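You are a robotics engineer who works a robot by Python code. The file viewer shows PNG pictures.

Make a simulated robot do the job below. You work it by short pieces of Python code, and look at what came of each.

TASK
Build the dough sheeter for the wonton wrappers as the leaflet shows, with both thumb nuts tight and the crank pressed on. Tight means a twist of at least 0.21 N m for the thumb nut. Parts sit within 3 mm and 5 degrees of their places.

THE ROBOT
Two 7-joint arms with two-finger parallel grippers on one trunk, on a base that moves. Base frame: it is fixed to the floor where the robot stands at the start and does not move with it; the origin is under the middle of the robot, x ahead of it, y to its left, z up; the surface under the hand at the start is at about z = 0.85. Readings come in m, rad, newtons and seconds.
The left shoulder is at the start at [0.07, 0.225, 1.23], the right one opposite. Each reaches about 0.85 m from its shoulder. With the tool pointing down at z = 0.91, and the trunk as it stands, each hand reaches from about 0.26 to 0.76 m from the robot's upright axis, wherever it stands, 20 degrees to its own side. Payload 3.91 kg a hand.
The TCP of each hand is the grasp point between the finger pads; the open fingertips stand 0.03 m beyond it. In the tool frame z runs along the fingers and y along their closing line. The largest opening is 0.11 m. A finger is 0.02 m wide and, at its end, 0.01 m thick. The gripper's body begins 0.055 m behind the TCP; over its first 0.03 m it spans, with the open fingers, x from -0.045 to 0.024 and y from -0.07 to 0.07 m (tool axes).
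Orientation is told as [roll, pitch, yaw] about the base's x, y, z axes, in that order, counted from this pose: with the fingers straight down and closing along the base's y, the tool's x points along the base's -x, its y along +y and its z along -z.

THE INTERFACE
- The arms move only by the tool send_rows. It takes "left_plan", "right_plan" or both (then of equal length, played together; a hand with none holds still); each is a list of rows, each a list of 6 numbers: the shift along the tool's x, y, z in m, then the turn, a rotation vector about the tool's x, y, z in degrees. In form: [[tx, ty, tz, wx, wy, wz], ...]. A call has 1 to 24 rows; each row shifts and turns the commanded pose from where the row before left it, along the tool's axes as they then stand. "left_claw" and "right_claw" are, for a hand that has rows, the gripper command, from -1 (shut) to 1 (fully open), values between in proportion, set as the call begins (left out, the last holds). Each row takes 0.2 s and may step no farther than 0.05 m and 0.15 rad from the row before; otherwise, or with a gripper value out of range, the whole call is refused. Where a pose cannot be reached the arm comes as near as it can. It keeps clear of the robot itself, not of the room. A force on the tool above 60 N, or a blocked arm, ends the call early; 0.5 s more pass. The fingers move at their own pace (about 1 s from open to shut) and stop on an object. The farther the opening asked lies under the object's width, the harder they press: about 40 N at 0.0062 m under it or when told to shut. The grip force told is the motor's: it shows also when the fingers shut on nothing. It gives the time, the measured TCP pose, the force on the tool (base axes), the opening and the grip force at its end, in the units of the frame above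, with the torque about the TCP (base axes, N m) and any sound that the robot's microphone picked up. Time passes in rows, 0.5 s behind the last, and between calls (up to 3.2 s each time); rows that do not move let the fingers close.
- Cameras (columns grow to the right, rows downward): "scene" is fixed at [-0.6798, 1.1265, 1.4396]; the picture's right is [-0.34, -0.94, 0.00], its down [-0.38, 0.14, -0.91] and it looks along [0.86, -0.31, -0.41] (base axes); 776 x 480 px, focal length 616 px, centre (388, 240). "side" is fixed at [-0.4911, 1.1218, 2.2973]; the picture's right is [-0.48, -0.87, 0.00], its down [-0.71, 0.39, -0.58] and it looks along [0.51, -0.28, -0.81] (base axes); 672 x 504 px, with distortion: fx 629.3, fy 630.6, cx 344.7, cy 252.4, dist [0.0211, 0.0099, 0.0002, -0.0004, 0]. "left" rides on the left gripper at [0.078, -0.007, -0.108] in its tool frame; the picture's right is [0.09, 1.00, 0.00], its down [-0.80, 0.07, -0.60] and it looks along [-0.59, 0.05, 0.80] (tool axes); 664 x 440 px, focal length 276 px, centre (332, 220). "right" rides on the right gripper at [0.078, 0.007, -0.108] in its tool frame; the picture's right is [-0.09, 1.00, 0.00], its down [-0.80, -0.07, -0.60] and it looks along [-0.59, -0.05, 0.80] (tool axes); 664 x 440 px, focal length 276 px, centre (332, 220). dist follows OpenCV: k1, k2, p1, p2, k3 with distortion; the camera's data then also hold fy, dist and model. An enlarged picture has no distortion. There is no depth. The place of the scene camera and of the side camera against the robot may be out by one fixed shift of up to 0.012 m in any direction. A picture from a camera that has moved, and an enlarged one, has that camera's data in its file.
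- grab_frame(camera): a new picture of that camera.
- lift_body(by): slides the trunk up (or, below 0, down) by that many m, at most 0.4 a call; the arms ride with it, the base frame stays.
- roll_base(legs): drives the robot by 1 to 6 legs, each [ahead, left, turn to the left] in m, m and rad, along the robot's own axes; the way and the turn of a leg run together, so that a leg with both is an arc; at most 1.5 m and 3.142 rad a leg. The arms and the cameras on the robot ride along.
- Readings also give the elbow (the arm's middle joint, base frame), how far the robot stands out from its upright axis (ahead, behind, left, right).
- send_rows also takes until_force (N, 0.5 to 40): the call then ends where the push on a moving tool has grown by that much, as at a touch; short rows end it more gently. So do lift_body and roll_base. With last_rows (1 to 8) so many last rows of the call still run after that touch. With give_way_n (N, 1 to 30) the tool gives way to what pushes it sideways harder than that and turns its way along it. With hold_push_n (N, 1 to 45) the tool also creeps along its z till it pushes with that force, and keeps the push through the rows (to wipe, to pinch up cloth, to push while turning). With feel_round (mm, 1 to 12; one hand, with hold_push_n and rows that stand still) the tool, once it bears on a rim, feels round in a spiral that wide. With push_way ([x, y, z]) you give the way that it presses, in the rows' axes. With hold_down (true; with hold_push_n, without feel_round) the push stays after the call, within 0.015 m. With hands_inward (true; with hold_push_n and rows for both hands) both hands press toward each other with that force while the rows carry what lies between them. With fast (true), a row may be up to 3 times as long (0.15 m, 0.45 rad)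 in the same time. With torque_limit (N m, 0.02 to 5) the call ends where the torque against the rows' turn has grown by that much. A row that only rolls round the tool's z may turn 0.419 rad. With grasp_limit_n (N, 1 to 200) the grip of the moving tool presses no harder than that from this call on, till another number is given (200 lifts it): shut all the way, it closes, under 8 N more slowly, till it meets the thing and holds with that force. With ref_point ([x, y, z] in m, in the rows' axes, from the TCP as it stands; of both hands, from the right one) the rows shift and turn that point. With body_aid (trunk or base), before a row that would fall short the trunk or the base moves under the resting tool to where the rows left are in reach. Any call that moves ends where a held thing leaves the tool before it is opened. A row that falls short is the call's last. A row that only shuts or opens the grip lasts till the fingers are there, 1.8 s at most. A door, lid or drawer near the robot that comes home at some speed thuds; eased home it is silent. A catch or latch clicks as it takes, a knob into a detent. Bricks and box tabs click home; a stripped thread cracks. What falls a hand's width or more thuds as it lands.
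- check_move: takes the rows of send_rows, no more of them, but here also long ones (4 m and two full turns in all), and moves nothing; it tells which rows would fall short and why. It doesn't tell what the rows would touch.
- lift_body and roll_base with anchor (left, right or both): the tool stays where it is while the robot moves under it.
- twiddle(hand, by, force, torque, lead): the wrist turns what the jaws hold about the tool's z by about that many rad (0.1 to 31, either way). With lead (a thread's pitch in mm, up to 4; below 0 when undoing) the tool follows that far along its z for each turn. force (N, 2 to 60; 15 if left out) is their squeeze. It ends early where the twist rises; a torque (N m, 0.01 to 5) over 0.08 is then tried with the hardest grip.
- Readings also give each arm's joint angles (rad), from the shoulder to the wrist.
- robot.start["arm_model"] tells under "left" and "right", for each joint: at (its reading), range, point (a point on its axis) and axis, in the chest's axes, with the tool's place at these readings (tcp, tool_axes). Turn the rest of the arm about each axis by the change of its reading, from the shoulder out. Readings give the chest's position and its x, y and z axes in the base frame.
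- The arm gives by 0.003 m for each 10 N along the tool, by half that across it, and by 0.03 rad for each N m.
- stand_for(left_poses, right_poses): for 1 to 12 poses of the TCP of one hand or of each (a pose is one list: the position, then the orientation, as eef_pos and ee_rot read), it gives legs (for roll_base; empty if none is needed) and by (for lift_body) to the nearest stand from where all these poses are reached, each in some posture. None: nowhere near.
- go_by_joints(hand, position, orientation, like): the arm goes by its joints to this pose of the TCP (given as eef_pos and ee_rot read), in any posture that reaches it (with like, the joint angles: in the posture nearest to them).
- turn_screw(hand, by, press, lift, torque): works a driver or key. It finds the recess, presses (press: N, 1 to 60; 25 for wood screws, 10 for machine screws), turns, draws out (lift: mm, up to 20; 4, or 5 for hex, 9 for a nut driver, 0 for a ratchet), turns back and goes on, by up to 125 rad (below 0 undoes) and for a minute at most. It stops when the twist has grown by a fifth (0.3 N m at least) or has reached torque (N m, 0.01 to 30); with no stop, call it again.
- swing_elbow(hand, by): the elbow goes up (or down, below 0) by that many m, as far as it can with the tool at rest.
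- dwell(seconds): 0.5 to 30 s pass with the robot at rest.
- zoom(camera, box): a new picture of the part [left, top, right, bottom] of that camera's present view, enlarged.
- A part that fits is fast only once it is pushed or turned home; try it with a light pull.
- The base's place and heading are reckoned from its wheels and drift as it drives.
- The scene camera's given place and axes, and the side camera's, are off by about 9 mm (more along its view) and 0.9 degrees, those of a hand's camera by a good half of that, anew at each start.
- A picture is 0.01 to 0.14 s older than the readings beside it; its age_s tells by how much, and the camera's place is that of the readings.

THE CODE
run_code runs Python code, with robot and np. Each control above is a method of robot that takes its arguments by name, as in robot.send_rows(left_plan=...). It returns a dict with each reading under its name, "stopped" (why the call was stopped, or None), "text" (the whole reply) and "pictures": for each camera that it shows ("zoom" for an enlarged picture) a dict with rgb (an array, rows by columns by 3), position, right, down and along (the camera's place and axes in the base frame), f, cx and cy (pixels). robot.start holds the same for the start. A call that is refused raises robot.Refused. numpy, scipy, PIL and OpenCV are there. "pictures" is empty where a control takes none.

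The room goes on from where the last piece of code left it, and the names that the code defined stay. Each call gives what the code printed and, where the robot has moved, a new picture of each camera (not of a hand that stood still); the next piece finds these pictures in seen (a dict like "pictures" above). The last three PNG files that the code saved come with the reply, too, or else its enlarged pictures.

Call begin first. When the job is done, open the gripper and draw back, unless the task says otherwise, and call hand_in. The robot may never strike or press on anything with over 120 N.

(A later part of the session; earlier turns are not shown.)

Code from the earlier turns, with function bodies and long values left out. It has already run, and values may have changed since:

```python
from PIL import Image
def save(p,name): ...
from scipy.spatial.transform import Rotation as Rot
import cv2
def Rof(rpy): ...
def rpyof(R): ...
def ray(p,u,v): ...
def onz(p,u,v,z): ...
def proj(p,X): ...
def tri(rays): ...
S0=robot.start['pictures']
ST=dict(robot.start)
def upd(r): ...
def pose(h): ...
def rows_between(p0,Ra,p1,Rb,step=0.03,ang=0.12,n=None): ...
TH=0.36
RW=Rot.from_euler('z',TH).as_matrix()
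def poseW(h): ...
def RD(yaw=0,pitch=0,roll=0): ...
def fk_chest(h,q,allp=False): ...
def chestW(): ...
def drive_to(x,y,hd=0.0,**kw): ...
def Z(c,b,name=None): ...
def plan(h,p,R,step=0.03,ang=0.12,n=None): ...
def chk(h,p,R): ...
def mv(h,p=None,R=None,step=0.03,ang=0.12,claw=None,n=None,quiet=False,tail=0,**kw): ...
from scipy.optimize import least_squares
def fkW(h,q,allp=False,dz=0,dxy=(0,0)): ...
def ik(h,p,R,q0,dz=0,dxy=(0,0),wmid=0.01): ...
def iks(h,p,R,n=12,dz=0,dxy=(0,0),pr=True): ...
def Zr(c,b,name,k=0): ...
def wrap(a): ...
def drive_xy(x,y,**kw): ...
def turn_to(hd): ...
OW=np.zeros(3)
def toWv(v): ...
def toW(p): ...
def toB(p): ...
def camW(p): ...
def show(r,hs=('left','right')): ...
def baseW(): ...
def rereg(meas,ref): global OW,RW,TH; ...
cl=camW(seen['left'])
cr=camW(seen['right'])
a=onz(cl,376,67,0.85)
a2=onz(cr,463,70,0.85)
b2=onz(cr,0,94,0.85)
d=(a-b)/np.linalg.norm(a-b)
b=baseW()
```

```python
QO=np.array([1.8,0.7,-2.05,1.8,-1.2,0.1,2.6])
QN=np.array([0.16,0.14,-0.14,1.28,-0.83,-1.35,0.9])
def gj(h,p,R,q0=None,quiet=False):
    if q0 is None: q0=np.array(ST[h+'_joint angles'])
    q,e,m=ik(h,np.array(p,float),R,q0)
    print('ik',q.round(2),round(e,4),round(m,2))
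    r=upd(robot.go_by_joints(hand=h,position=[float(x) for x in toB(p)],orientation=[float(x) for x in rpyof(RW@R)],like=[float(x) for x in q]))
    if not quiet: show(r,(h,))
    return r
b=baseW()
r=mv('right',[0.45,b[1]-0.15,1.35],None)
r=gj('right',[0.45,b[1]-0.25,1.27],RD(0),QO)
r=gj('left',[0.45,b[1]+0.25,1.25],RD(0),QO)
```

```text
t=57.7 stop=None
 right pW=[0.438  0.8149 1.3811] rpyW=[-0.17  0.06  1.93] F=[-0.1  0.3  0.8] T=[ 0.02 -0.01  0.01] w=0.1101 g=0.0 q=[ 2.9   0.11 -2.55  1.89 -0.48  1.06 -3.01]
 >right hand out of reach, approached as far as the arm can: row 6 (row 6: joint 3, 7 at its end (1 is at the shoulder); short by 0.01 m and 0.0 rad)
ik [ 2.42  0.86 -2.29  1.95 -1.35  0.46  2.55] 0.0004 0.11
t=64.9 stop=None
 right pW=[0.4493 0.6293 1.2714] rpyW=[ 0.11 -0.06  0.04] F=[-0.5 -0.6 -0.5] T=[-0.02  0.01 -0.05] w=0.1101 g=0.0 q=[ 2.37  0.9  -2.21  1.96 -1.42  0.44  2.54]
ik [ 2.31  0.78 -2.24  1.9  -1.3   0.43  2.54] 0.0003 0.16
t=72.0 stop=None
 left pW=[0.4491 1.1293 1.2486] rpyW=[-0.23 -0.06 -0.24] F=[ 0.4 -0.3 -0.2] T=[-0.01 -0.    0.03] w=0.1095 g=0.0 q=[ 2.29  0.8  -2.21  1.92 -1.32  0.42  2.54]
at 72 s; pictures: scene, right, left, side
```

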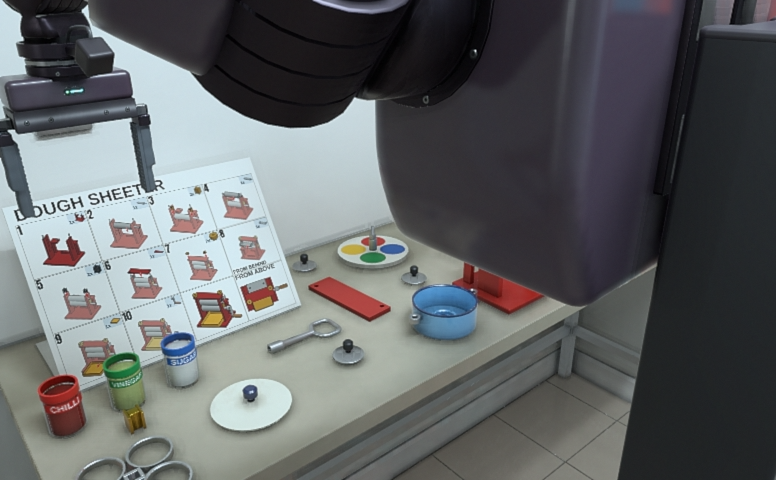

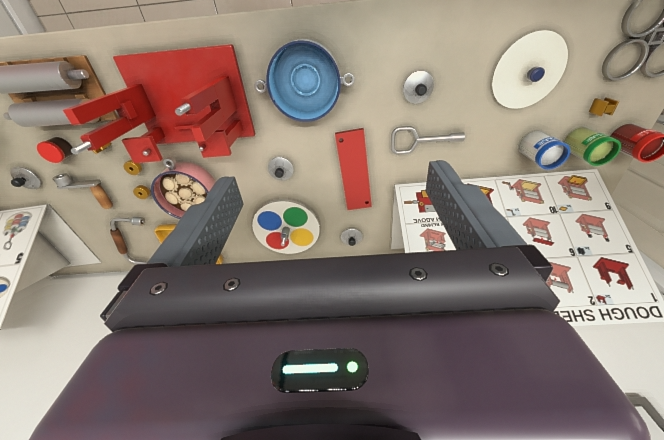

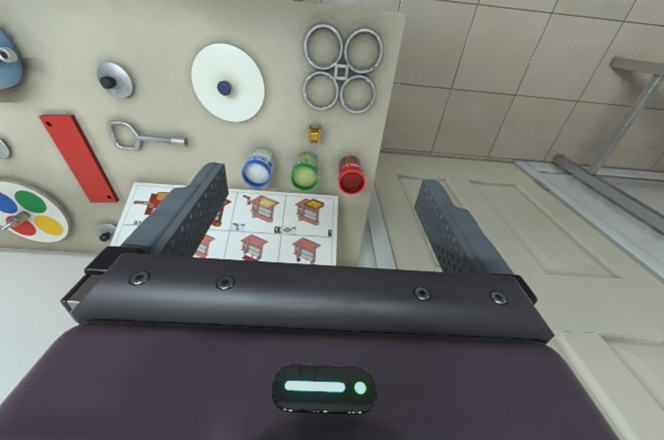

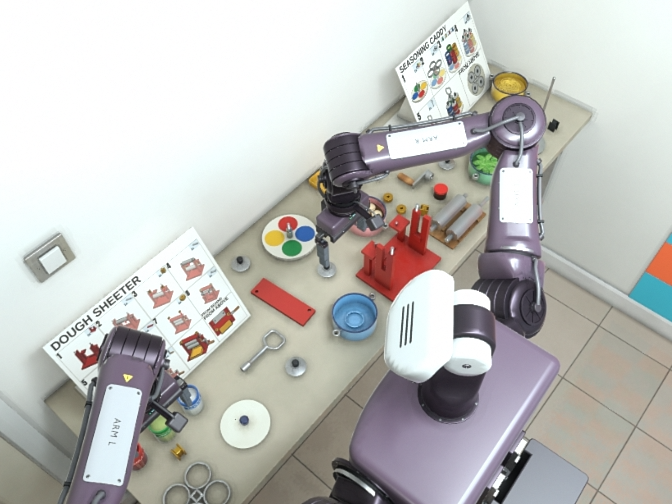

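```python
def nominal_mount(h,p,r):
    pe,Re=np.array(r[h+'_eef_pos']),Rof(r[h+'_ee_rot'])
    Rc=np.stack([p['right'],p['down'],p['along']],1)
    return Re.T@(np.array(p['position'])-pe),Re.T@Rc
MOUNT={}
for h in('left','right'):
    r=robot.grab_frame(camera=h); print([k for k in r.keys()][:6]); p=r['pictures'][h]
    if h+'_eef_pos' in r: upd(r)
    MOUNT[h]=nominal_mount(h,p,ST); print(MOUNT[h]); print(nominal_mount(h,S0[h],robot.start))
def view_pose(h,X,R,d,uv=(332,110)):
    t,Rc=MOUNT[h]; v=Rc@np.array([(uv[0]-332)/276.5,(uv[1]-220)/276.5,1]); v/=np.linalg.norm(v)
    return np.array(X)-R@(t+v*d)
X=[0.70,0.98,0.89]
VL=[(0,0,0,0.38),(0,-20,0,0.36),(-45,0,0,0.38),(-90,0,0,0.40),(-90,0,-20,0.40),(-135,0,0,0.40),(-180,25,0,0.40),(-180,35,0,0.36),(-135,15,-10,0.38),(-90,10,-25,0.36),(-30,-15,15,0.36),(0,-10,-20,0.38)]
for y,pt,ro,d in VL:
    R=RD(y,pt,ro);p=view_pose('left',X,R,d); q,e,m=ik('left',p,R,np.r_[QO[:6],2.5+np.radians(y)]);print((y,pt,ro),p,q.round(2),round(e,3),round(m,2), R[:,2])
```

```text
['stopped', 'text', 'taken', 'pictures']
(array([ 0.0777, -0.0058, -0.1092]), array([[ 0.0888, -0.8021, -0.5904],
       [ 0.996 ,  0.0712,  0.0531],
       [-0.0006, -0.5928,  0.8054]]))
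(array([ 0.0772, -0.0053, -0.1064]), array([[ 0.0865, -0.8003, -0.5934],
       [ 0.9962,  0.0713,  0.0492],
       [ 0.003 , -0.5953,  0.8035]]))
['stopped', 'text', 'taken', 'pictures']
(array([ 0.0769,  0.0063, -0.1075]), array([[-0.0881, -0.8016, -0.5914],
       [ 0.9962, -0.0706, -0.0528],
       [ 0.0006, -0.5937,  0.8047]]))
(array([ 0.079 ,  0.0051, -0.1081]), array([[-0.0874, -0.8011, -0.5922],
       [ 0.9962, -0.0702, -0.0521],
       [ 0.0001, -0.5944,  0.8042]]))
(0, 0, 0) [0.6819 0.9771 1.1485] [ 1.66 -0.21 -2.57  0.4  -1.07  0.94  2.38] 0.163 0.0 [ 0.  0. -1.]
(0, -20, 0) [0.6059 0.9776 1.1102] [ 1.52  0.37 -1.71  1.32 -1.18 -0.28  2.46] 0.0 0.28 [ 0.342   0.     -0.9397]
(-45, 0, 0) [0.6851 0.9908 1.1485] [ 1.66 -0.19 -2.57  0.39 -1.07  0.93  1.57] 0.169 0.0 [ 0.  0. -1.]
(-90, 0, 0) [0.6966 1.0032 1.1678] [ 1.69 -0.17 -2.57  0.4  -1.08  0.95  0.76] 0.236 0.0 [ 0.  0. -1.]
(-90, 0, -20) [0.7919 1.0032 1.1522] [ 1.67 -0.11 -2.57  0.4  -0.99  1.04  0.81] 1.599 0.0 [-0.342  -0.     -0.9397]
(-135, 0, 0) [0.714  0.9988 1.1678] [ 1.68 -0.17 -2.57  0.38 -1.05  0.94 -0.01] 0.366 0.0 [ 0.  0. -1.]
(-180, 25, 0) [0.6036 0.9834 1.1516] [ 1.72  0.41 -1.89  1.49 -1.1  -0.22 -0.54] 0.0 0.37 [ 0.4226  0.     -0.9063]
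(-180, 35, 0) [0.5736 0.9824 1.0934] [ 1.29  0.56 -1.56  1.65 -1.04 -0.75 -0.74] 0.0 0.43 [ 0.5736  0.     -0.8192]
(-135, 15, -10) [0.6954 0.916  1.141 ] [ 1.62 -0.4  -2.57  0.35 -1.24  0.67  0.07] 0.575 0.0 [ 0.0574  0.303  -0.9513]
(-90, 10, -25) [0.7988 0.9551 1.1067] [ 1.61 -0.21 -2.57  0.39 -1.07  0.94  0.84] 2.006 0.0 [-0.4226  0.1574 -0.8925]
(-30, -15, 15) [0.6053 0.9605 1.1091] [ 1.62  0.22 -1.9   1.26 -1.18 -0.21  2.1 ] 0.0 0.28 [ 0.3459  0.0991 -0.933 ]
(0, -10, -20) [0.6398 1.0657 1.127 ] [ 1.55  0.53 -1.75  1.05 -1.07  0.31  2.09] 0.0 0.39 [ 0.1632 -0.342  -0.9254]
at 72 s; pictures: none, as the robot has not moved
```

```python
def Rw(yaw,fw=0,lf=0):
    "yaw about own axis, then lean fingers forward (+n) by fw and to the left (+t) by lf"
    return Rot.from_euler('x',lf,degrees=True).as_matrix()@Rot.from_euler('y',-fw,degrees=True).as_matrix()@RD(yaw)
def snap(h,boxes=((0,0,332,220),(332,0,664,220))):
    ims=[]
    for b in boxes:
        p=robot.zoom(camera=h,box=list(b))['pictures']['zoom']; ims.append(camW(p))
    pe,Re=poseW(h)
    return dict(h=h,ims=ims,pe=pe,Re=Re,q=np.array(ST[h+'_joint angles']))
VL=[(0,22,0,0.36),(0,15,-20,0.38),(-30,20,15,0.36),(-60,25,0,0.38),(-90,30,-10,0.36),(-90,28,15,0.40),(-135,30,-15,0.38),(-135,35,10,0.36),(-180,28,0,0.42),(-180,40,0,0.36),(-200,35,-15,0.38)]
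CAL={'left':[],'right':[]}
for y,fw,lf,d in VL:
    R=Rw(y,fw,lf);p=view_pose('left',X,R,d)
    rows=plan('left',p,R,0.1,0.3); t=robot.check_move(left_plan=rows)['text']
    print((y,fw,lf),p,t[:60])
    if 'every row' in t and p[2]>1.07 and p[0]<0.65:
        r=mv('left',p,R,quiet=True,tail=2); 
        if r['stopped']: print(r['stopped']);break
        CAL['left'].append(snap('left'))
show(r)
```

```text
(0, 22, 0) [0.5983 0.9776 1.1068] every row is in reach
(0, 15, -20) [0.6156 1.0611 1.1212] every row is in reach
(-30, 20, 15) [0.6064 0.9272 1.104 ] every row is in reach
(-60, 25, 0) [0.5803 0.9942 1.1194] every row is in reach
(-90, 30, -10) [0.5783 1.0286 1.0905] every row is in reach
(-90, 28, 15) [0.5666 0.9393 1.1314] every row is in reach
(-135, 30, -15) [0.5801 1.0537 1.1076] every row is in reach
(-135, 35, 10) [0.569  0.956  1.0891] every row is in reach
(-180, 28, 0) [0.5854 0.9838 1.1656] every row is in reach
(-180, 40, 0) [0.5563 0.9824 1.0816] every row is in reach
(-200, 35, -15) [0.5665 1.0341 1.1054] every row is in reach
t=92.4 stop=None
 left pW=[0.5675 1.035  1.108 ] rpyW=[  4.3   37.47 166.55] F=[ 0.4 -0.2  0.3] T=[-0.01 -0.02 -0.02] w=0.1095 g=0.0 q=[ 1.77  0.76 -2.18  1.84 -0.52 -0.37 -0.93]
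 right pW=[0.4501 0.6297 1.271 ] rpyW=[ 0.11 -0.06  0.04] F=[-0.2 -0.  -0.1] T=[ 0.    0.01 -0.01] w=0.1101 g=0.2 q=[ 2.38  0.9  -2.22  1.96 -1.41  0.44  2.54]
at 92 s; pictures: scene, left, side, 112_zoom.png, 115_zoom.png, 116_zoom.png
```

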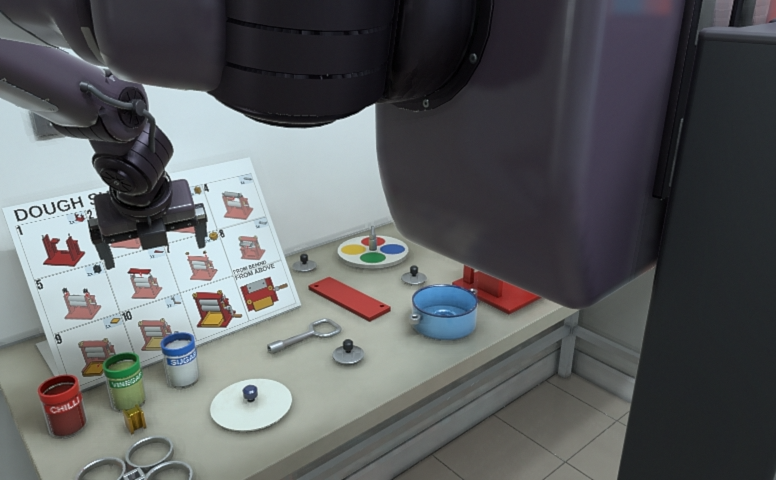

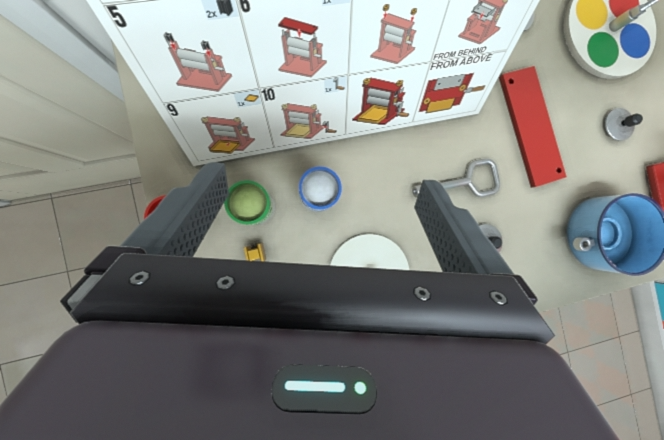

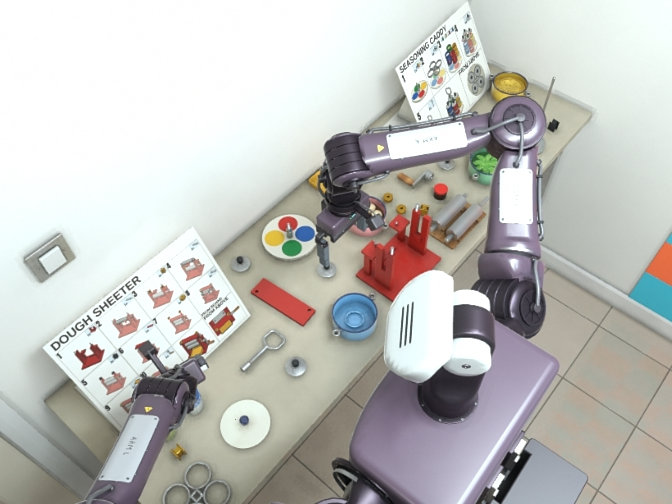

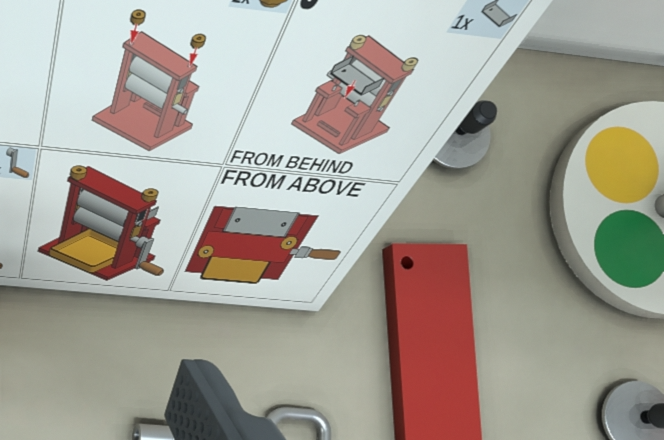

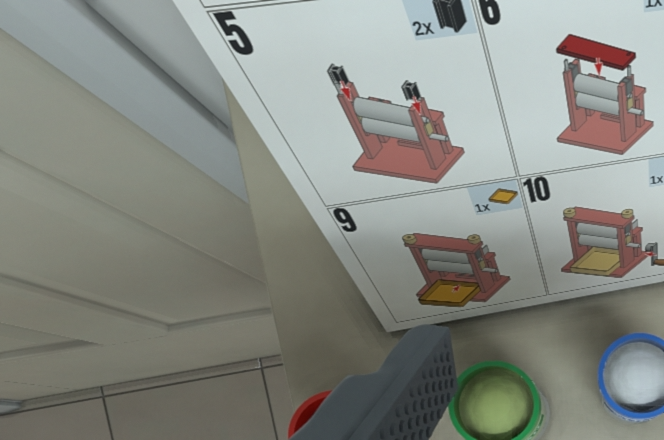

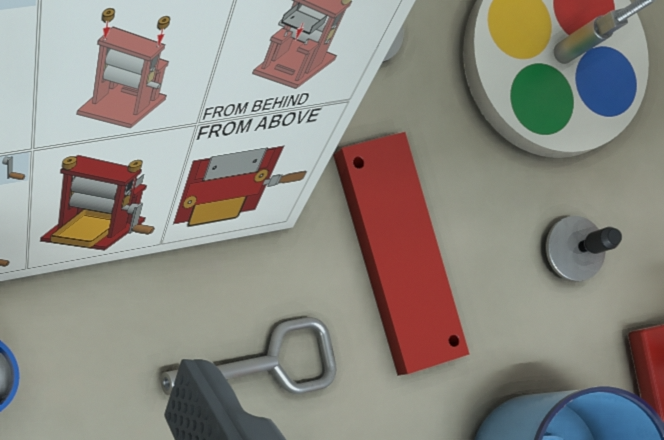

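```python
def rectify(p,O,e1,e2,W,H,s):
    # image of plane O + s*(u e1+v e2)
    P=np.array([O,O+s*W*e1,O+s*(W*e1+H*e2),O+s*H*e2]); Rc=np.stack([p['right'],p['down'],p['along']],0)
    K=np.array([[p['f'],0,p['cx']],[0,p['f'],p['cy']],[0,0,1]])
    Hm=K@Rc@np.stack([s*e1,s*e2,O-p['position']],1)
    im=cv2.warpPerspective(np.asarray(p['rgb']),Hm,(W,H),flags=cv2.INTER_CUBIC|cv2.WARP_INVERSE_MAP)
    mk=cv2.warpPerspective(np.full(p['rgb'].shape[:2],255,np.uint8),Hm,(W,H),flags=cv2.INTER_NEAREST|cv2.WARP_INVERSE_MAP)
    return im,mk,Hm
LO=np.array([0.815,1.165,1.105]);le1=np.array([0,-1.,0]);le2=np.array([0.67-0.815,0,0.852-1.105]);le2/=np.linalg.norm(le2)
def calib_feats(views):
    sift=cv2.SIFT_create(contrastThreshold=0.03); F=[]
    for v in views:
        L=[]
        for p in v['ims']:
            im,mk,Hm=rectify(p,LO-0.02*le1-0.02*le2,le1,le2,920,680,0.0005)
            mk=cv2.erode(mk,np.ones((15,15),np.uint8))
            k,d=sift.detectAndCompute(cv2.cvtColor(im,cv2.COLOR_RGB2GRAY),mk)
            for kk,dd in zip(k,d if d is not None else []):
                x=Hm@np.array([kk.pt[0],kk.pt[1],1]);x=x[:2]/x[2]
                L.append((kk.pt,((x[0]-p['cx'])/p['f'],(x[1]-p['cy'])/p['f']),dd))
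        F.append((np.array([l[0] for l in L]),np.array([l[1] for l in L]),np.array([l[2] for l in L])))
    M=[]
    for i in range(len(F)):
        for j in range(i+1,len(F)):
            m=cv2.BFMatcher().knnMatch(F[i][2],F[j][2],k=2)
            g=[(a.queryIdx,a.trainIdx) for a,b in m if a.distance<0.75*b.distance and np.linalg.norm(F[i][0][a.queryIdx]-F[j][0][a.trainIdx])<70]
            if len(g)<25: continue
            g=np.array(g);Hh,inl=cv2.findHomography(F[i][0][g[:,0]],F[j][0][g[:,1]],cv2.RANSAC,1.2)
            g=g[inl.ravel()>0]
            if len(g)<25: continue
            g=g[np.random.default_rng(0).permutation(len(g))[:80]]
            M.append((i,j,F[i][1][g[:,0]],F[j][1][g[:,1]]))
    return M
ML=calib_feats(CAL['left']);print(len(ML),sum(len(m[2]) for m in ML))
NOM={'left':(np.array([0.078,-0.007,-0.108]),None),'right':(np.array([0.078,0.007,-0.108]),None)}
def ortho(M):
    u,s,vt=np.linalg.svd(M);return u@vt
Rl_=np.mean([v['Re'].T@np.stack([v['ims'][0][k] for k in('right','down','along')],1) for v in CAL['left']],0)
tl_=np.array([v['Re'].T@(v['ims'][0]['position']-v['pe']) for v in CAL['left']]);print(tl_.mean(0),tl_.std(0));print(ortho(Rl_))
print(np.array([Rot.from_matrix(ortho(Rl_).T@v['Re'].T@ortho(np.stack([v['ims'][0][k] for k in('right','down','along')],1))).as_rotvec() for v in CAL['left']]).std(0))
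print(np.array([v['ims'][0]['position']-v['ims'][1]['position'] for v in CAL['left']]).std(0), CAL['left'][0]['ims'][0]['f'],CAL['left'][0]['ims'][0]['cx'],CAL['left'][0]['ims'][0]['cy'])
```

```text
55 4400
[ 0.0775 -0.0069 -0.1074] [0.0008 0.0013 0.0004]
[[ 0.0881 -0.8015 -0.5915]
 [ 0.9961  0.0708  0.0525]
 [-0.0002 -0.5938  0.8046]]
[0.0014 0.0009 0.0016]
[0. 0. 0.] 553.1 664.0 440.0
at 92 s; pictures: none, as the robot has not moved
```

```python
def nomR(h):
    s=1 if h=='left' else -1
    return ortho(np.array([[s*0.0881,-0.8015,-0.5915],[0.9961,s*0.0708,s*0.0525],[0,-0.5938,0.8046]]))
def nomT(h): return np.array([0.0778,-0.0069 if h=='left' else 0.0069,-0.1078])
def tool_from_cam(h,p):
    Rc=ortho(np.stack([p[k] for k in('right','down','along')],1)); R=Rc@nomR(h).T
    return p['position']-R@nomT(h),R
def avgpose(a,b,w=0.5):
    return a[0]*(1-w)+b[0]*w, a[1]@Rot.from_rotvec(Rot.from_matrix(a[1].T@b[1]).as_rotvec()*w).as_matrix()
def calib(h,views,M,w,sp=0.0006,sr=0.001,fitf=True):
    T=[avgpose((v['pe'],v['Re']),tool_from_cam(h,v['ims'][0]),w) for v in views];n=len(views)
    n0=np.cross(le1,le2)
    def cams(x):
        t=nomT(h)+x[:3];Rm=nomR(h)@Rot.from_rotvec(x[3:6]).as_matrix();out=[]
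        for i,(p,R) in enumerate(T):
            d=x[10+6*i:16+6*i];R2=R@Rot.from_rotvec(d[3:]).as_matrix()
            out.append((p+d[:3]+R2@t,R2@Rm))
        return out
    def f(x):
        C=cams(x);nn=n0+x[6]*le1+x[7]*le2;nn/=np.linalg.norm(nn);dd=nn@np.array([0.7,0.98,0.9])+x[8];res=[];k=1+x[9]
        for i,j,a,b in M:
            D=np.c_[a/k,np.ones(len(a))]@C[i][1].T;Xp=C[i][0]+D*((dd-nn@C[i][0])/(D@nn))[:,None]
            Y=(Xp-C[j][0])@C[j][1];res.append(((Y[:,:2]/Y[:,2:]*k-b)*553/0.8).ravel())
        d=x[10:].reshape(n,6)
        return np.r_[np.concatenate(res),(d[:,:3]/sp).ravel(),(d[:,3:]/sr).ravel(),x[9]/(0.02 if fitf else 1e-6)]
    s=least_squares(f,np.zeros(10+6*n),x_scale=0.001);x=s.x;d=x[10:].reshape(n,6)
    cov=np.linalg.inv(s.jac.T@s.jac)
    print('w',w,'px rms',np.std(s.fun[:-6*n-1])*0.8,'dt',x[:3]*1000,'dr',np.degrees(x[3:6]),'f',x[9],'pose resid',d.std(0)*1000,'sig',np.sqrt(np.diag(cov))[:6]*1000)
    return nomT(h)+x[:3],nomR(h)@Rot.from_rotvec(x[3:6]).as_matrix(),x
import time;t0=time.time()
for w in(0,0.5,1): o=calib('left',CAL['left'],ML,w)
print(time.time()-t0)
```

```text
w 0 px rms 0.25004923177857796 dt [ 0.6391  3.2544 -1.9288] dr [0.3315 0.4714 0.1106] f 0.0005271634846043644 pose resid [0.4857 0.5468 0.722  1.1631 0.814  0.5236] sig [0.9715 0.2378 3.707  0.4096 0.9446 1.6431]
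w 0.5 px rms 0.24986658015612453 dt [ 0.7949  3.1024 -0.6819] dr [0.3305 0.455  0.1244] f 0.000506104439263715 pose resid [0.4026 0.3615 0.6549 0.8883 0.6027 0.4973] sig [0.9715 0.2376 3.7069 0.4095 0.944  1.6422]
w 1 px rms 0.24999268670104524 dt [0.95   2.9497 0.5667] dr [0.3296 0.4389 0.1377] f 0.0004854896349334499 pose resid [0.6441 0.4149 0.6838 0.882  0.6862 1.0779] sig [0.9716 0.2373 3.7069 0.4095 0.9434 1.6414]
8.431192874908447
at 92 s; pictures: none, as the robot has not moved
```

```python
tL,RL,xL=calib('left',CAL['left'],ML,0.5)
HE={'left':(tL,RL)}
r=mv('left',[0.5,1.12,1.2],Rw(-100,10,0),quiet=True)
r=mv('left',[0.45,1.2,1.2],RD(0),quiet=True)
X=[0.70,0.88,0.89]
VR=[(0,22,10,0.36),(0,15,28,0.38),(30,20,0,0.36),(60,25,15,0.38),(90,30,25,0.36),(90,30,0,0.40),(135,30,25,0.38),(135,38,0,0.36),(180,30,15,0.44),(180,45,10,0.36),(200,35,25,0.38),(100,45,30,0.40),(0,35,20,0.42)]
for y,fw,lf,d in VR:
    R=Rw(y,fw,lf);p=view_pose('right',X,R,d)
    rows=plan('right',p,R,0.1,0.3); t=robot.check_move(right_plan=rows)['text']
    print((y,fw,lf),p,t[:60])
    if 'every row' in t and p[2]>1.04 and p[0]<0.65:
        r=mv('right',p,R,quiet=True,tail=2); 
        if r['stopped']: print(r['stopped']);break
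        CAL['right'].append(snap('right'))
show(r)
MR=calib_feats(CAL['right']);print(len(MR))
for w in(0,1,0.5): tR,RR,xR=calib('right',CAL['right'],MR,w)
HE['right']=(tR,RR)
save(CAL['right'][-1]['ims'][0],'z0.png')
```

```text
w 0.5 px rms 0.24986658015612453 dt [ 0.7949  3.1024 -0.6819] dr [0.3305 0.455  0.1244] f 0.000506104439263715 pose resid [0.4026 0.3615 0.6549 0.8883 0.6027 0.4973] sig [0.9715 0.2376 3.7069 0.4095 0.944  1.6422]
(0, 22, 10) [0.5966 0.8441 1.1049] every row is in reach
(0, 15, 28) [0.6141 0.7665 1.1085] every row is in reach
(30, 20, 0) [0.6052 0.8746 1.1116] every row is in reach
(60, 25, 15) [0.5795 0.8053 1.1089] every row is in reach
(90, 30, 25) [0.578  0.7794 1.072 ] every row is in reach
(90, 30, 0) [0.5578 0.8557 1.1305] every row is in reach
(135, 30, 25) [0.5803 0.7684 1.093 ] every row is in reach
(135, 38, 0) [0.5586 0.8686 1.085 ] every row is in reach
(180, 30, 15) [0.5708 0.8006 1.1718] every row is in reach
(180, 45, 10) [0.5398 0.8468 1.0672] every row is in reach
(200, 35, 25) [0.5664 0.7893 1.0947] every row is in reach
(100, 45, 30) [0.5034 0.7595 1.0497] every row is in reach
(0, 35, 20) [0.5046 0.8052 1.1052] every row is in reach
t=130.7 stop=None
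 left pW=[0.4497 1.2025 1.1994] rpyW=[ 0.17  0.34 -0.13] F=[ 0.3 -1.   0. ] T=[-0.02 -0.02  0.  ] w=0.1095 g=0.1 q=[ 2.13  1.   -2.17  1.85 -1.39  0.25  2.31]
 right pW=[0.5043 0.8064 1.106 ] rpyW=[ 23.61 -33.   -13.37] F=[0.7 0.4 0. ] T=[ 0.    0.01 -0.02] w=0.1101 g=0.1 q=[ 1.02  0.87 -1.35  2.04 -0.8  -0.76  2.41]
78
w 0 px rms 0.2193076302382203 dt [ 3.1469  0.3936 -8.6735] dr [-0.0942  0.0735 -0.2762] f 0.0014427036891832992 pose resid [0.615  0.3641 0.453  0.9208 0.7598 0.8285] sig [0.6898 0.2253 2.6224 0.3774 0.8443 1.3967]
w 1 px rms 0.21890237024338668 dt [ 2.2815  0.4001 -6.6048] dr [-0.0247  0.0212 -0.2071] f 0.001372768078116119 pose resid [0.4834 0.5929 0.5121 0.4728 1.0862 0.5068] sig [0.6862 0.2251 2.6224 0.3773 0.8454 1.3971]
w 0.5 px rms 0.2188394901882135 dt [ 2.7123  0.3968 -7.6347] dr [-0.0594  0.0474 -0.2417] f 0.0014070272425519765 pose resid [0.4122 0.3057 0.4175 0.3963 0.7288 0.5134] sig [0.688  0.2252 2.6224 0.3774 0.8449 1.3969]
at 131 s; pictures: scene, right, left, side, z0.png
```

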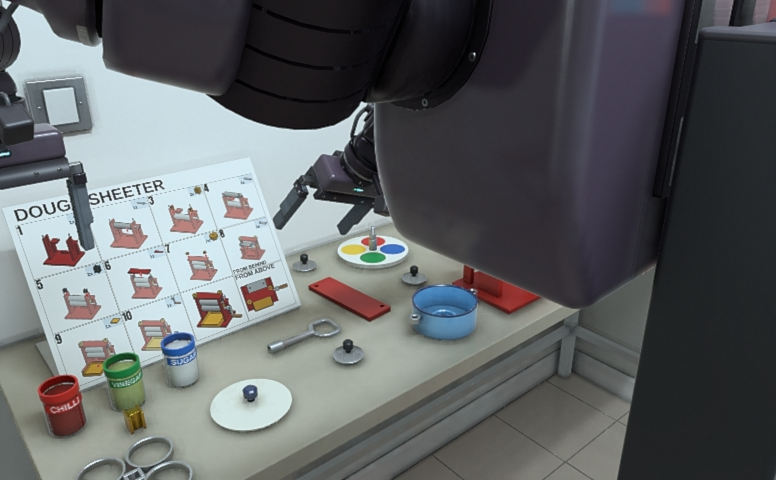

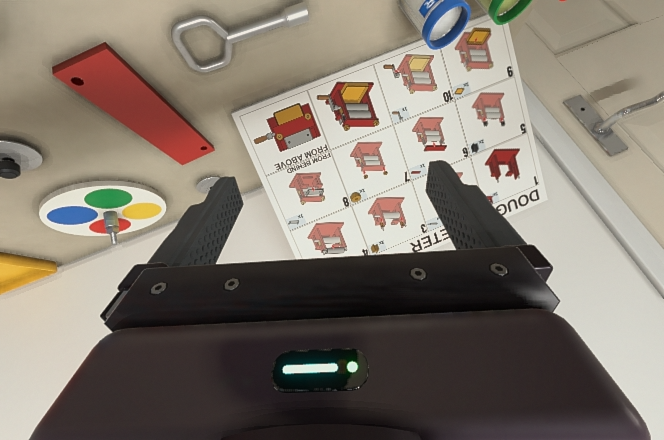

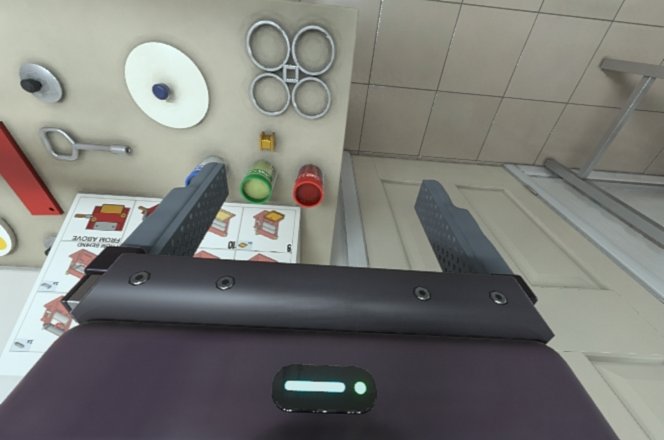

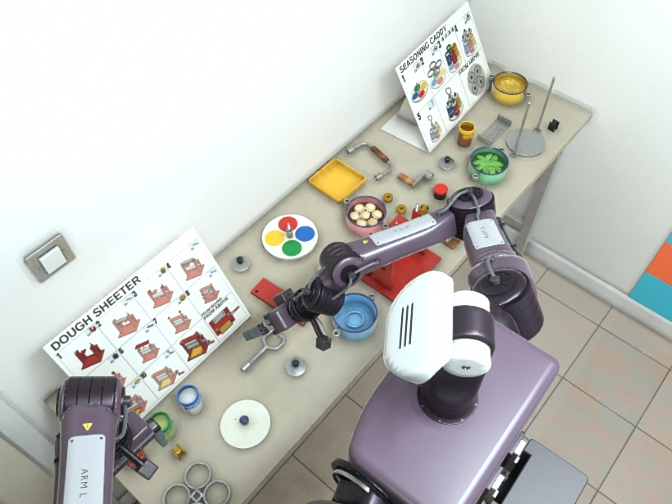

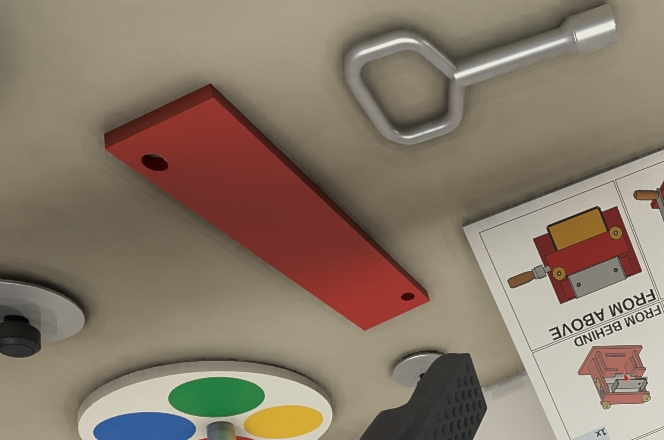

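```python
Zr('right',[240,70,390,170],'z0.png',2);Zr('right',[440,75,550,185],'z1.png',2);Zr('right',[280,160,450,270],'z2.png',2);
```

```text
at 131 s; pictures: z0.png, z1.png, z2.png
```

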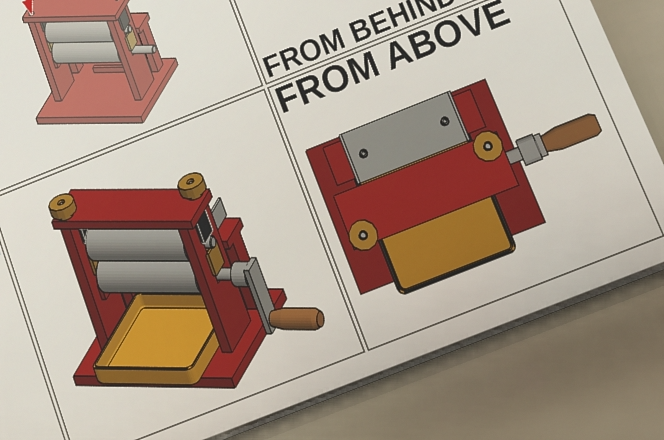

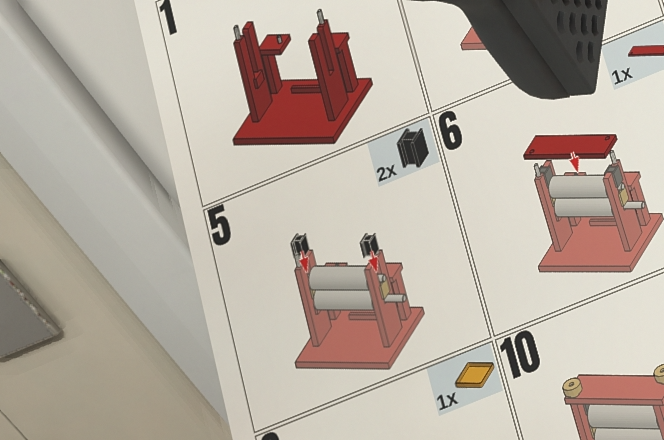

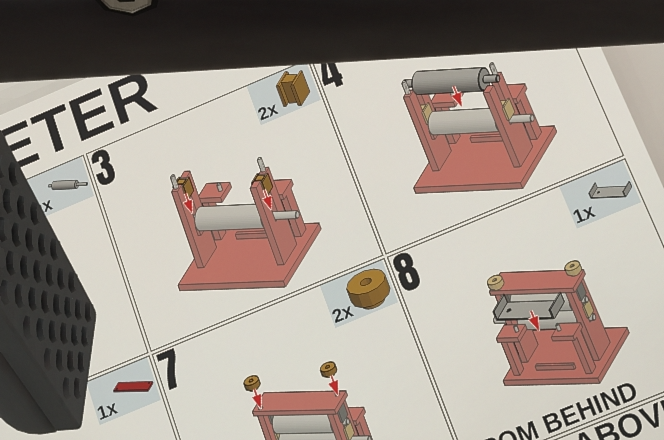

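```python
b=baseW()
r=mv('right',[0.45,b[1]-0.25,1.22],RD(0),quiet=True)
FT={}
def claw(h,c,n=1,**kw):
    return upd(robot.send_rows(**{h+'_plan':[[0]*6]*n,h+'_claw':c},**kw))
for h in('left','right'):
    ims=[]
    for c,cx in((1,None),(-0.6,None)):
        r=claw(h,c,8); w=r[h+'_grip_width']
        t,Rm=HE[h]
        for s in(-1,1):
            P=Rm.T@(np.array([0.01,s*w/2,0.03])-t);u=332+276.5*P[0]/P[2];v=220+276.5*P[1]/P[2]
            p=robot.zoom(camera=h,box=[u-55.3,v-25,u+55.3,v+48.3])['pictures']['zoom']
            FT[(h,c,s)]=(p,w)
            im=np.array(p['rgb']).copy()
            for x in(0.01,-0.01):
                P=Rm.T@(np.array([x,s*w/2,0.03])-t)
                cv2.circle(im,(int(round(p['cx']+p['f']*P[0]/P[2])),int(round(p['cy']+p['f']*P[1]/P[2]))),3,(255,0,0),-1)
            ims.append(im)
        print(h,w)
    Image.fromarray(np.vstack([np.hstack(ims[:2]),np.hstack(ims[2:])])).save(f'ft_{h}.png')
    claw(h,1,6)
```

```text
left 0.1095
left 0.0216
right 0.1101
right 0.0229
at 147 s; pictures: scene, right, side, ft_left.png, ft_right.png
```

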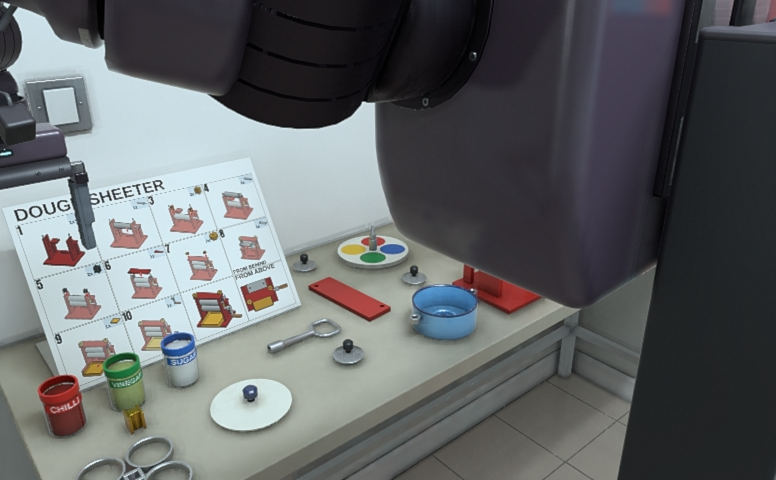

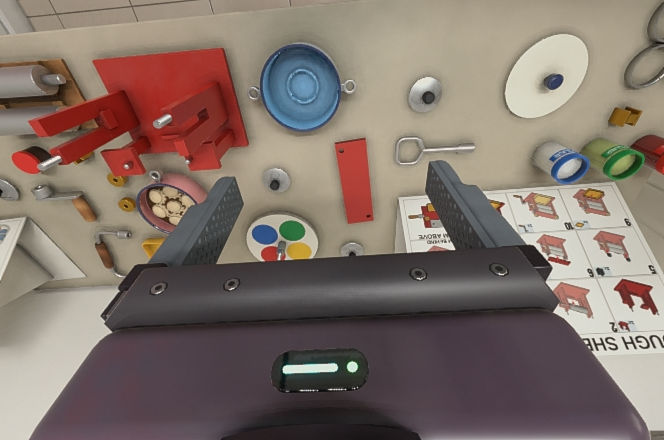

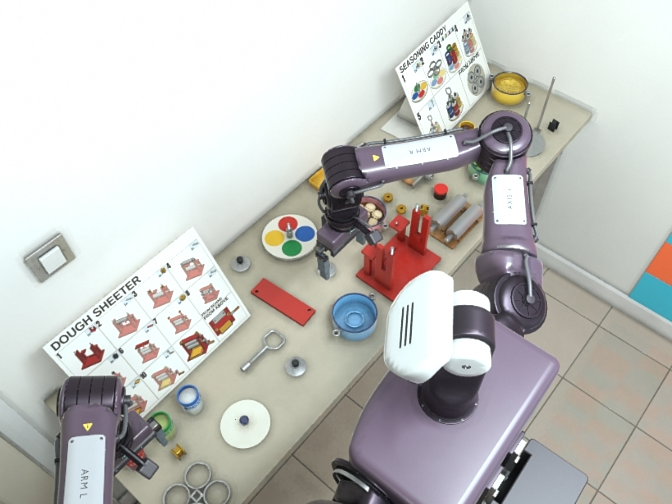

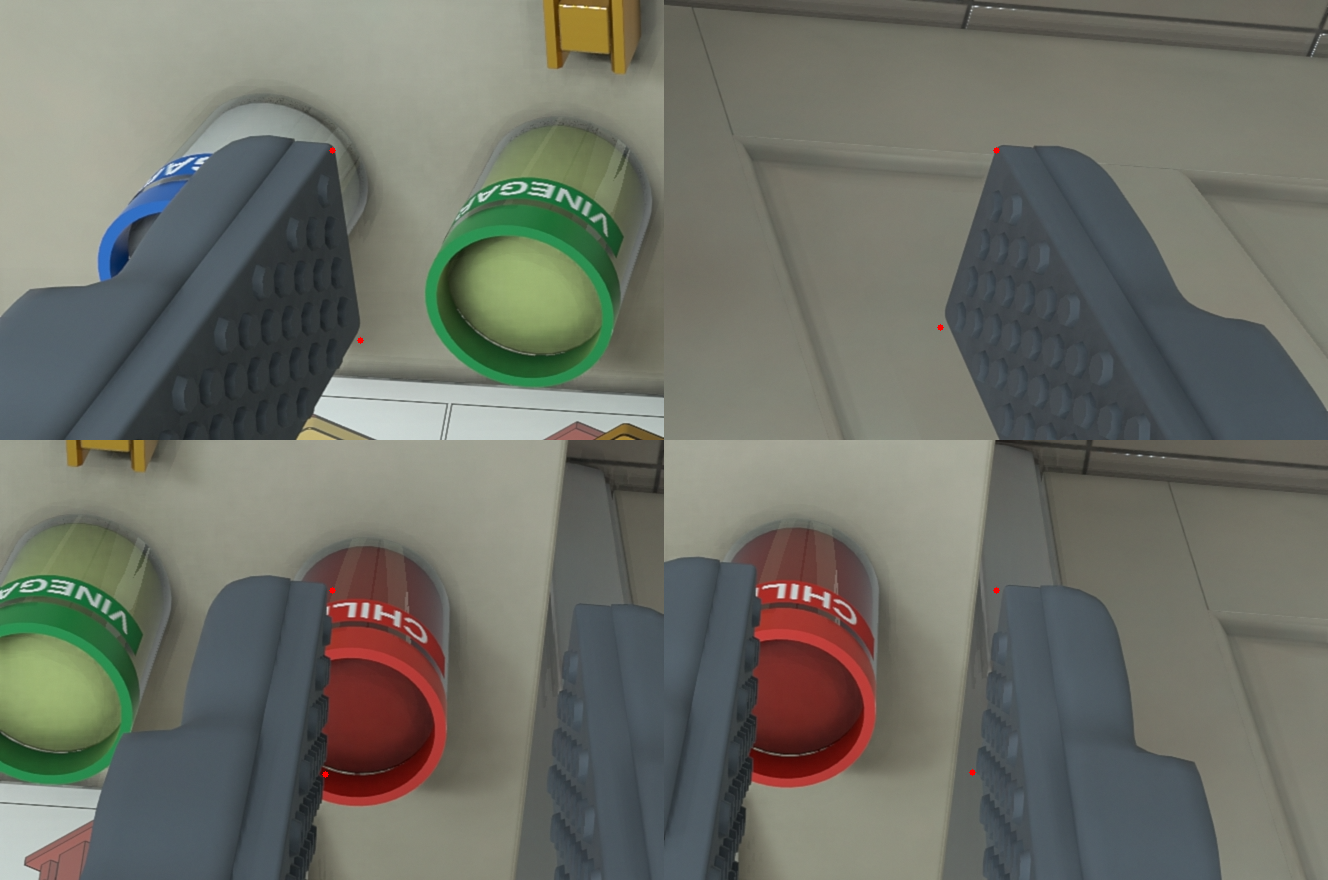

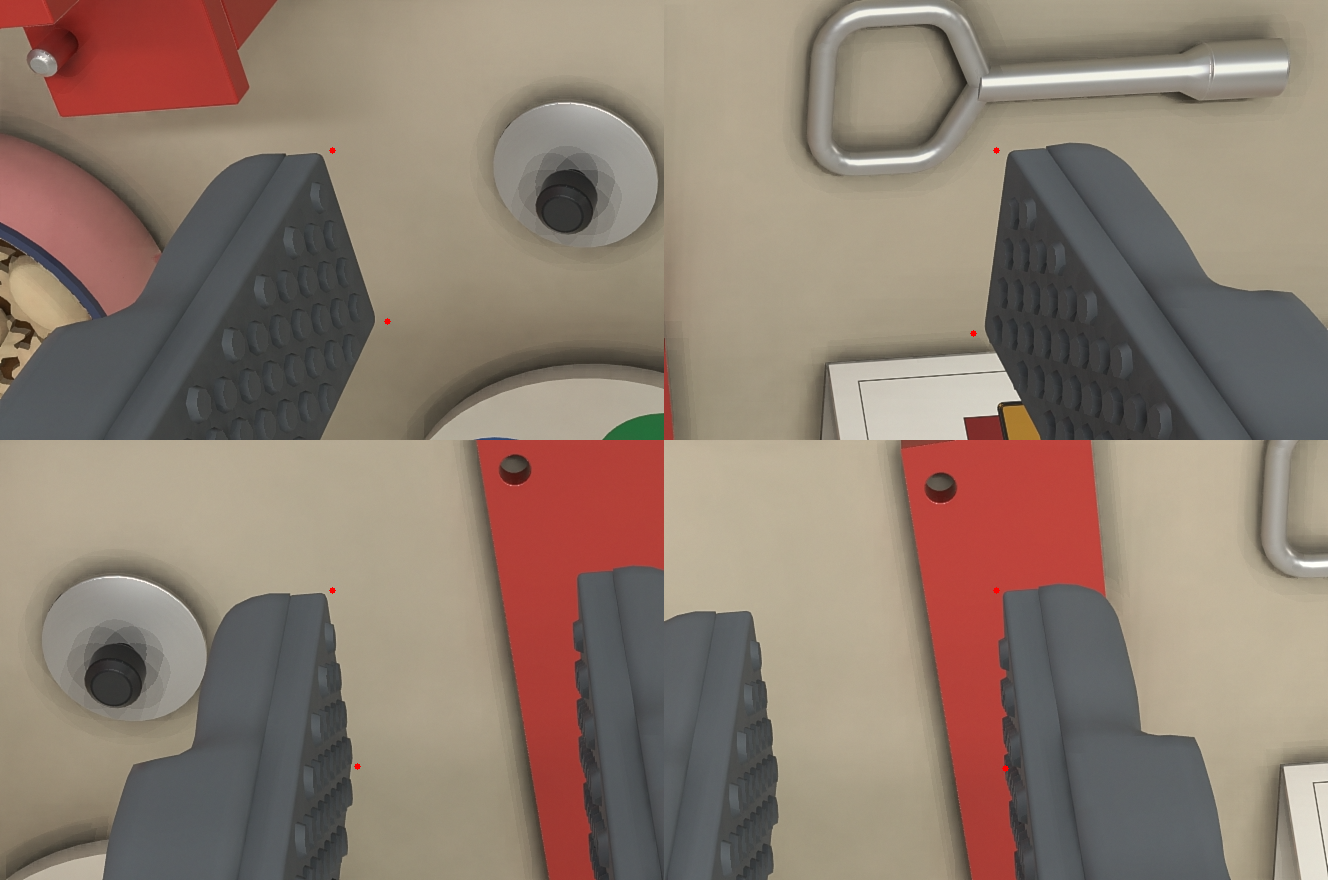

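```python
obs={('left',1,-1):(293,140),('left',1,1):(370,146),('left',-0.6,-1):(291,137),('left',-0.6,1):(378,147),
('right',1,-1):(286,154),('right',1,1):(382,147),('right',-0.6,-1):(290,154),('right',-0.6,1):(374,147)}
for h in('left','right'):
    def f(x):
        res=[]
        for (hh,c,s),uv in obs.items():
            if hh!=h: continue
            p,w=FT[(h,c,s)];P=HE[h][1].T@(np.array([0.0095,s*(w/2+x[3]),0.03])-x[:3])
            res+=[p['cx']+p['f']*P[0]/P[2]-uv[0],p['cy']+p['f']*P[1]/P[2]-uv[1]]
        return res
    s=least_squares(f,np.r_[HE[h][0],0.004],x_scale=0.001);print(h,s.x*1000,HE[h][0]*1000,s.fun.round(1))
```

```text
left [  78.288    -3.9761 -110.4134    4.1757] [  78.5949   -3.7976 -108.4819] [ 0.7 -0.9  0.7  0.  -0.8  1.9 -0.6 -1. ]
right [  79.1578    7.2272 -113.5656    3.8579] [  80.5123    7.2968 -115.4347] [-0.2 -0.  -0.2 -0.3  0.2 -0.1  0.2  0.3]
at 147 s; pictures: none, as the robot has not moved
```

```python
def calib2(h,views,M,tp,sig,w=0.5,sp=0.0006,sr=0.001):
    T=[avgpose((v['pe'],v['Re']),tool_from_cam(h,v['ims'][0]),w) for v in views];n=len(views)
    n0=np.cross(le1,le2)
    def f(x):
        t=nomT(h)+x[:3];Rm=nomR(h)@Rot.from_rotvec(x[3:6]).as_matrix();C=[]
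        for i,(p,R) in enumerate(T):
            d=x[10+6*i:16+6*i];R2=R@Rot.from_rotvec(d[3:]).as_matrix();C.append((p+d[:3]+R2@t,R2@Rm))
        nn=n0+x[6]*le1+x[7]*le2;nn/=np.linalg.norm(nn);dd=nn@np.array([0.7,0.98,0.9])+x[8];res=[]
        for i,j,a,b in M:
            D=np.c_[a,np.ones(len(a))]@C[i][1].T;Xp=C[i][0]+D*((dd-nn@C[i][0])/(D@nn))[:,None]
            Y=(Xp-C[j][0])@C[j][1];res.append(((Y[:,:2]/Y[:,2:]-b)*553/1.5).ravel())
        fr=[]
        for (hh,c,s),uv in obs.items():
            if hh!=h: continue
            p,_=FT[(h,c,s)];ww=0.11 if c==1 else 0.022;P=Rm.T@(np.array([0.0095,s*(ww/2+0.004+x[9]),0.03])-t)
            fr+=[(p['cx']+p['f']*P[0]/P[2]-uv[0])/2,(p['cy']+p['f']*P[1]/P[2]-uv[1])/5]
        d=x[10:].reshape(n,6)
        return np.r_[np.concatenate(res),(d[:,:3]/sp).ravel(),(d[:,3:]/sr).ravel(),x[9]/0.0003,fr]
    s=least_squares(f,np.zeros(10+6*n),x_scale=0.001);x=s.x
    print(h,(nomT(h)+x[:3])*1000,np.degrees(x[3:6]),x[6:10],s.fun[-8:].round(1),x[10:].reshape(n,6).std(0)*1000)
    return nomT(h)+x[:3],nomR(h)@Rot.from_rotvec(x[3:6]).as_matrix()
HE['left']=calib2('left',CAL['left'],ML,None,None);HE['right']=calib2('right',CAL['right'],MR,None,None)
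def cal(h,p):
    "calibrated camera in W from a raw picture dict; also stores the fused tool pose"
    q=camW(p);tp,tR=avgpose(poseW(h),tool_from_cam(h,q))
    q['position']=tp+tR@HE[h][0];Rc=tR@HE[h][1];q['right'],q['down'],q['along']=Rc.T;q['tp']=tp;q['tR']=tR
    return q
def pic(h,box=None,name=None):
    if box is None: p=robot.grab_frame(camera=h)['pictures'][h]
    else: p=robot.zoom(camera=h,box=[float(x) for x in box])['pictures']['zoom']
    q=cal(h,p)
    if name: save(q,name)
    return q
def picat(h,X,zm=4,name=None):
    tp,tR=poseW(h);P=(tR@HE[h][1]).T@(np.array(X)-(tp+tR@HE[h][0]));u=332+276.5*P[0]/P[2];v=220+276.5*P[1]/P[2]
    w,hh=332/zm,220/zm;u=np.clip(u,w,664-w);v=np.clip(v,hh,440-hh)
    return pic(h,[u-w,v-hh,u+w,v+hh],name)
def fused(h):
    q=pic(h);return q['tp'],q['tR']
c=pic('left');B2=onz(c,267,142,0.87);print(B2)
r=mv('left',[B2[0]-0.02,B2[1],0.99],RD(0),tail=2)
A1=picat('left',B2-[0,0,0.008],5,'z0.png')
```

```text
left [  78.7545   -3.9491 -110.7371] [0.3378 0.4457 0.1392] [-0.0061  0.0032  0.0011  0.0001] [ 0.5  0.5 -0.2  0.6 -0.8  1.  -0.3  0.4] [0.4238 0.4484 0.6311 0.647  0.3973 0.4665]
right [  79.9532    7.291  -114.7224] [-0.059   0.049  -0.2459] [-0.0044  0.0022  0.0006  0.0004] [ 0.1  0.4 -0.2  0.4  0.4  0.4 -0.1  0.5] [0.3354 0.3138 0.4474 0.3461 0.5938 0.451 ]
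[0.5423 1.1098 0.87  ]
t=149.9 stop=None
 left pW=[0.5205 1.1088 0.9888] rpyW=[0.23 0.23 0.27] F=[-0.8  0.2 -0.3] T=[-0.02 -0.01  0.03] w=0.1099 g=0.2 q=[ 1.55  0.52 -2.18  1.34 -0.97  0.12  2.4 ]
at 150 s; pictures: scene, left, side, z0.png
```

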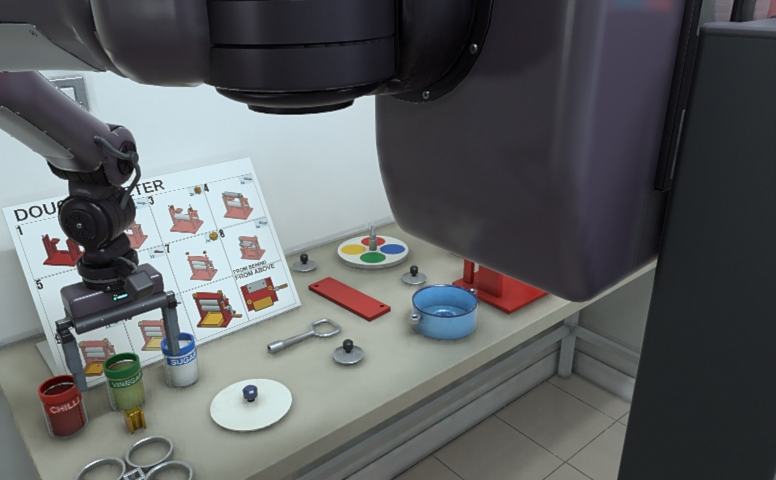

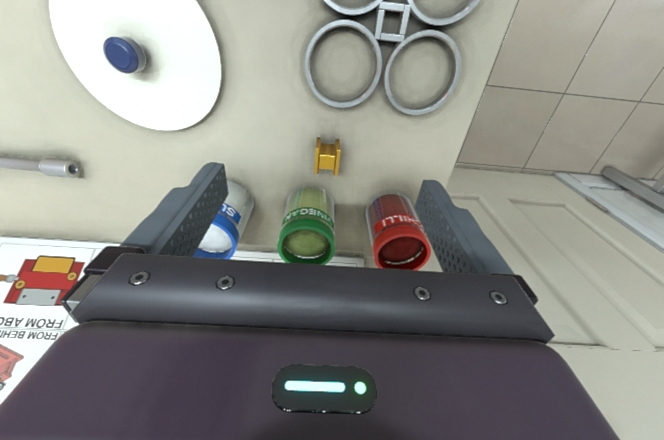

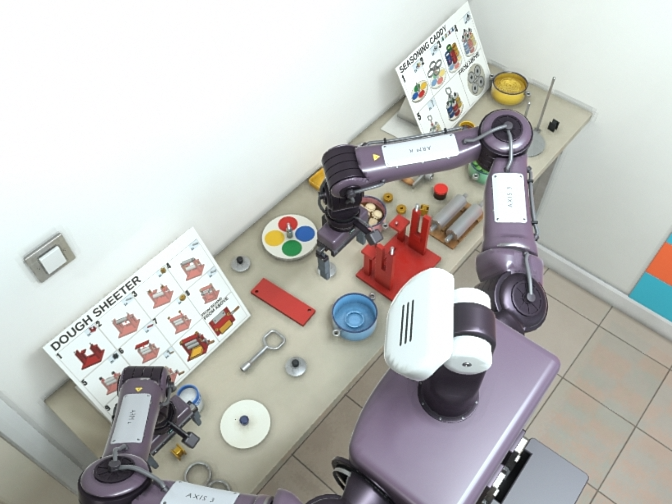

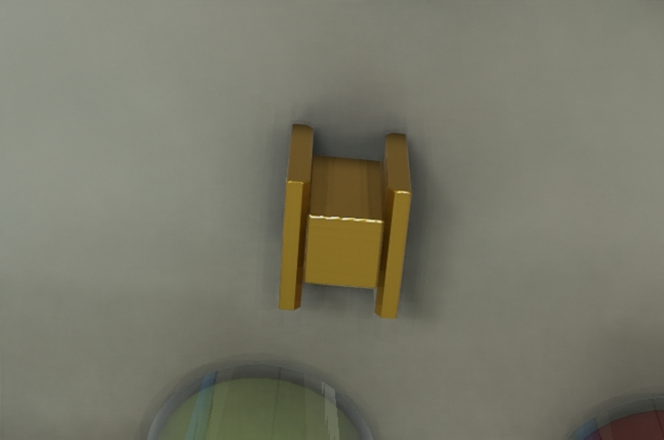

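```python
R=Rw(-70,0,-15);p=view_pose('left',B2,R,0.25,(332,150));print(p)
chk('left',p,R)
r=mv('left',p,R,tail=2)
A2=picat('left',B2-[0,0,0.008],5,'z0.png')
```

```text
[0.5343 1.1553 0.9845]
every row is in reach
t=152.7 stop=None
 left pW=[0.5367 1.1566 0.9835] rpyW=[ -4.87 -14.21 -69.69] F=[-0.1  0.  -0.4] T=[0.02 0.   0.01] w=0.1099 g=0.0 q=[ 1.52  0.68 -2.17  1.23 -0.79  0.37  0.96]
at 153 s; pictures: scene, left, side, z0.png
```

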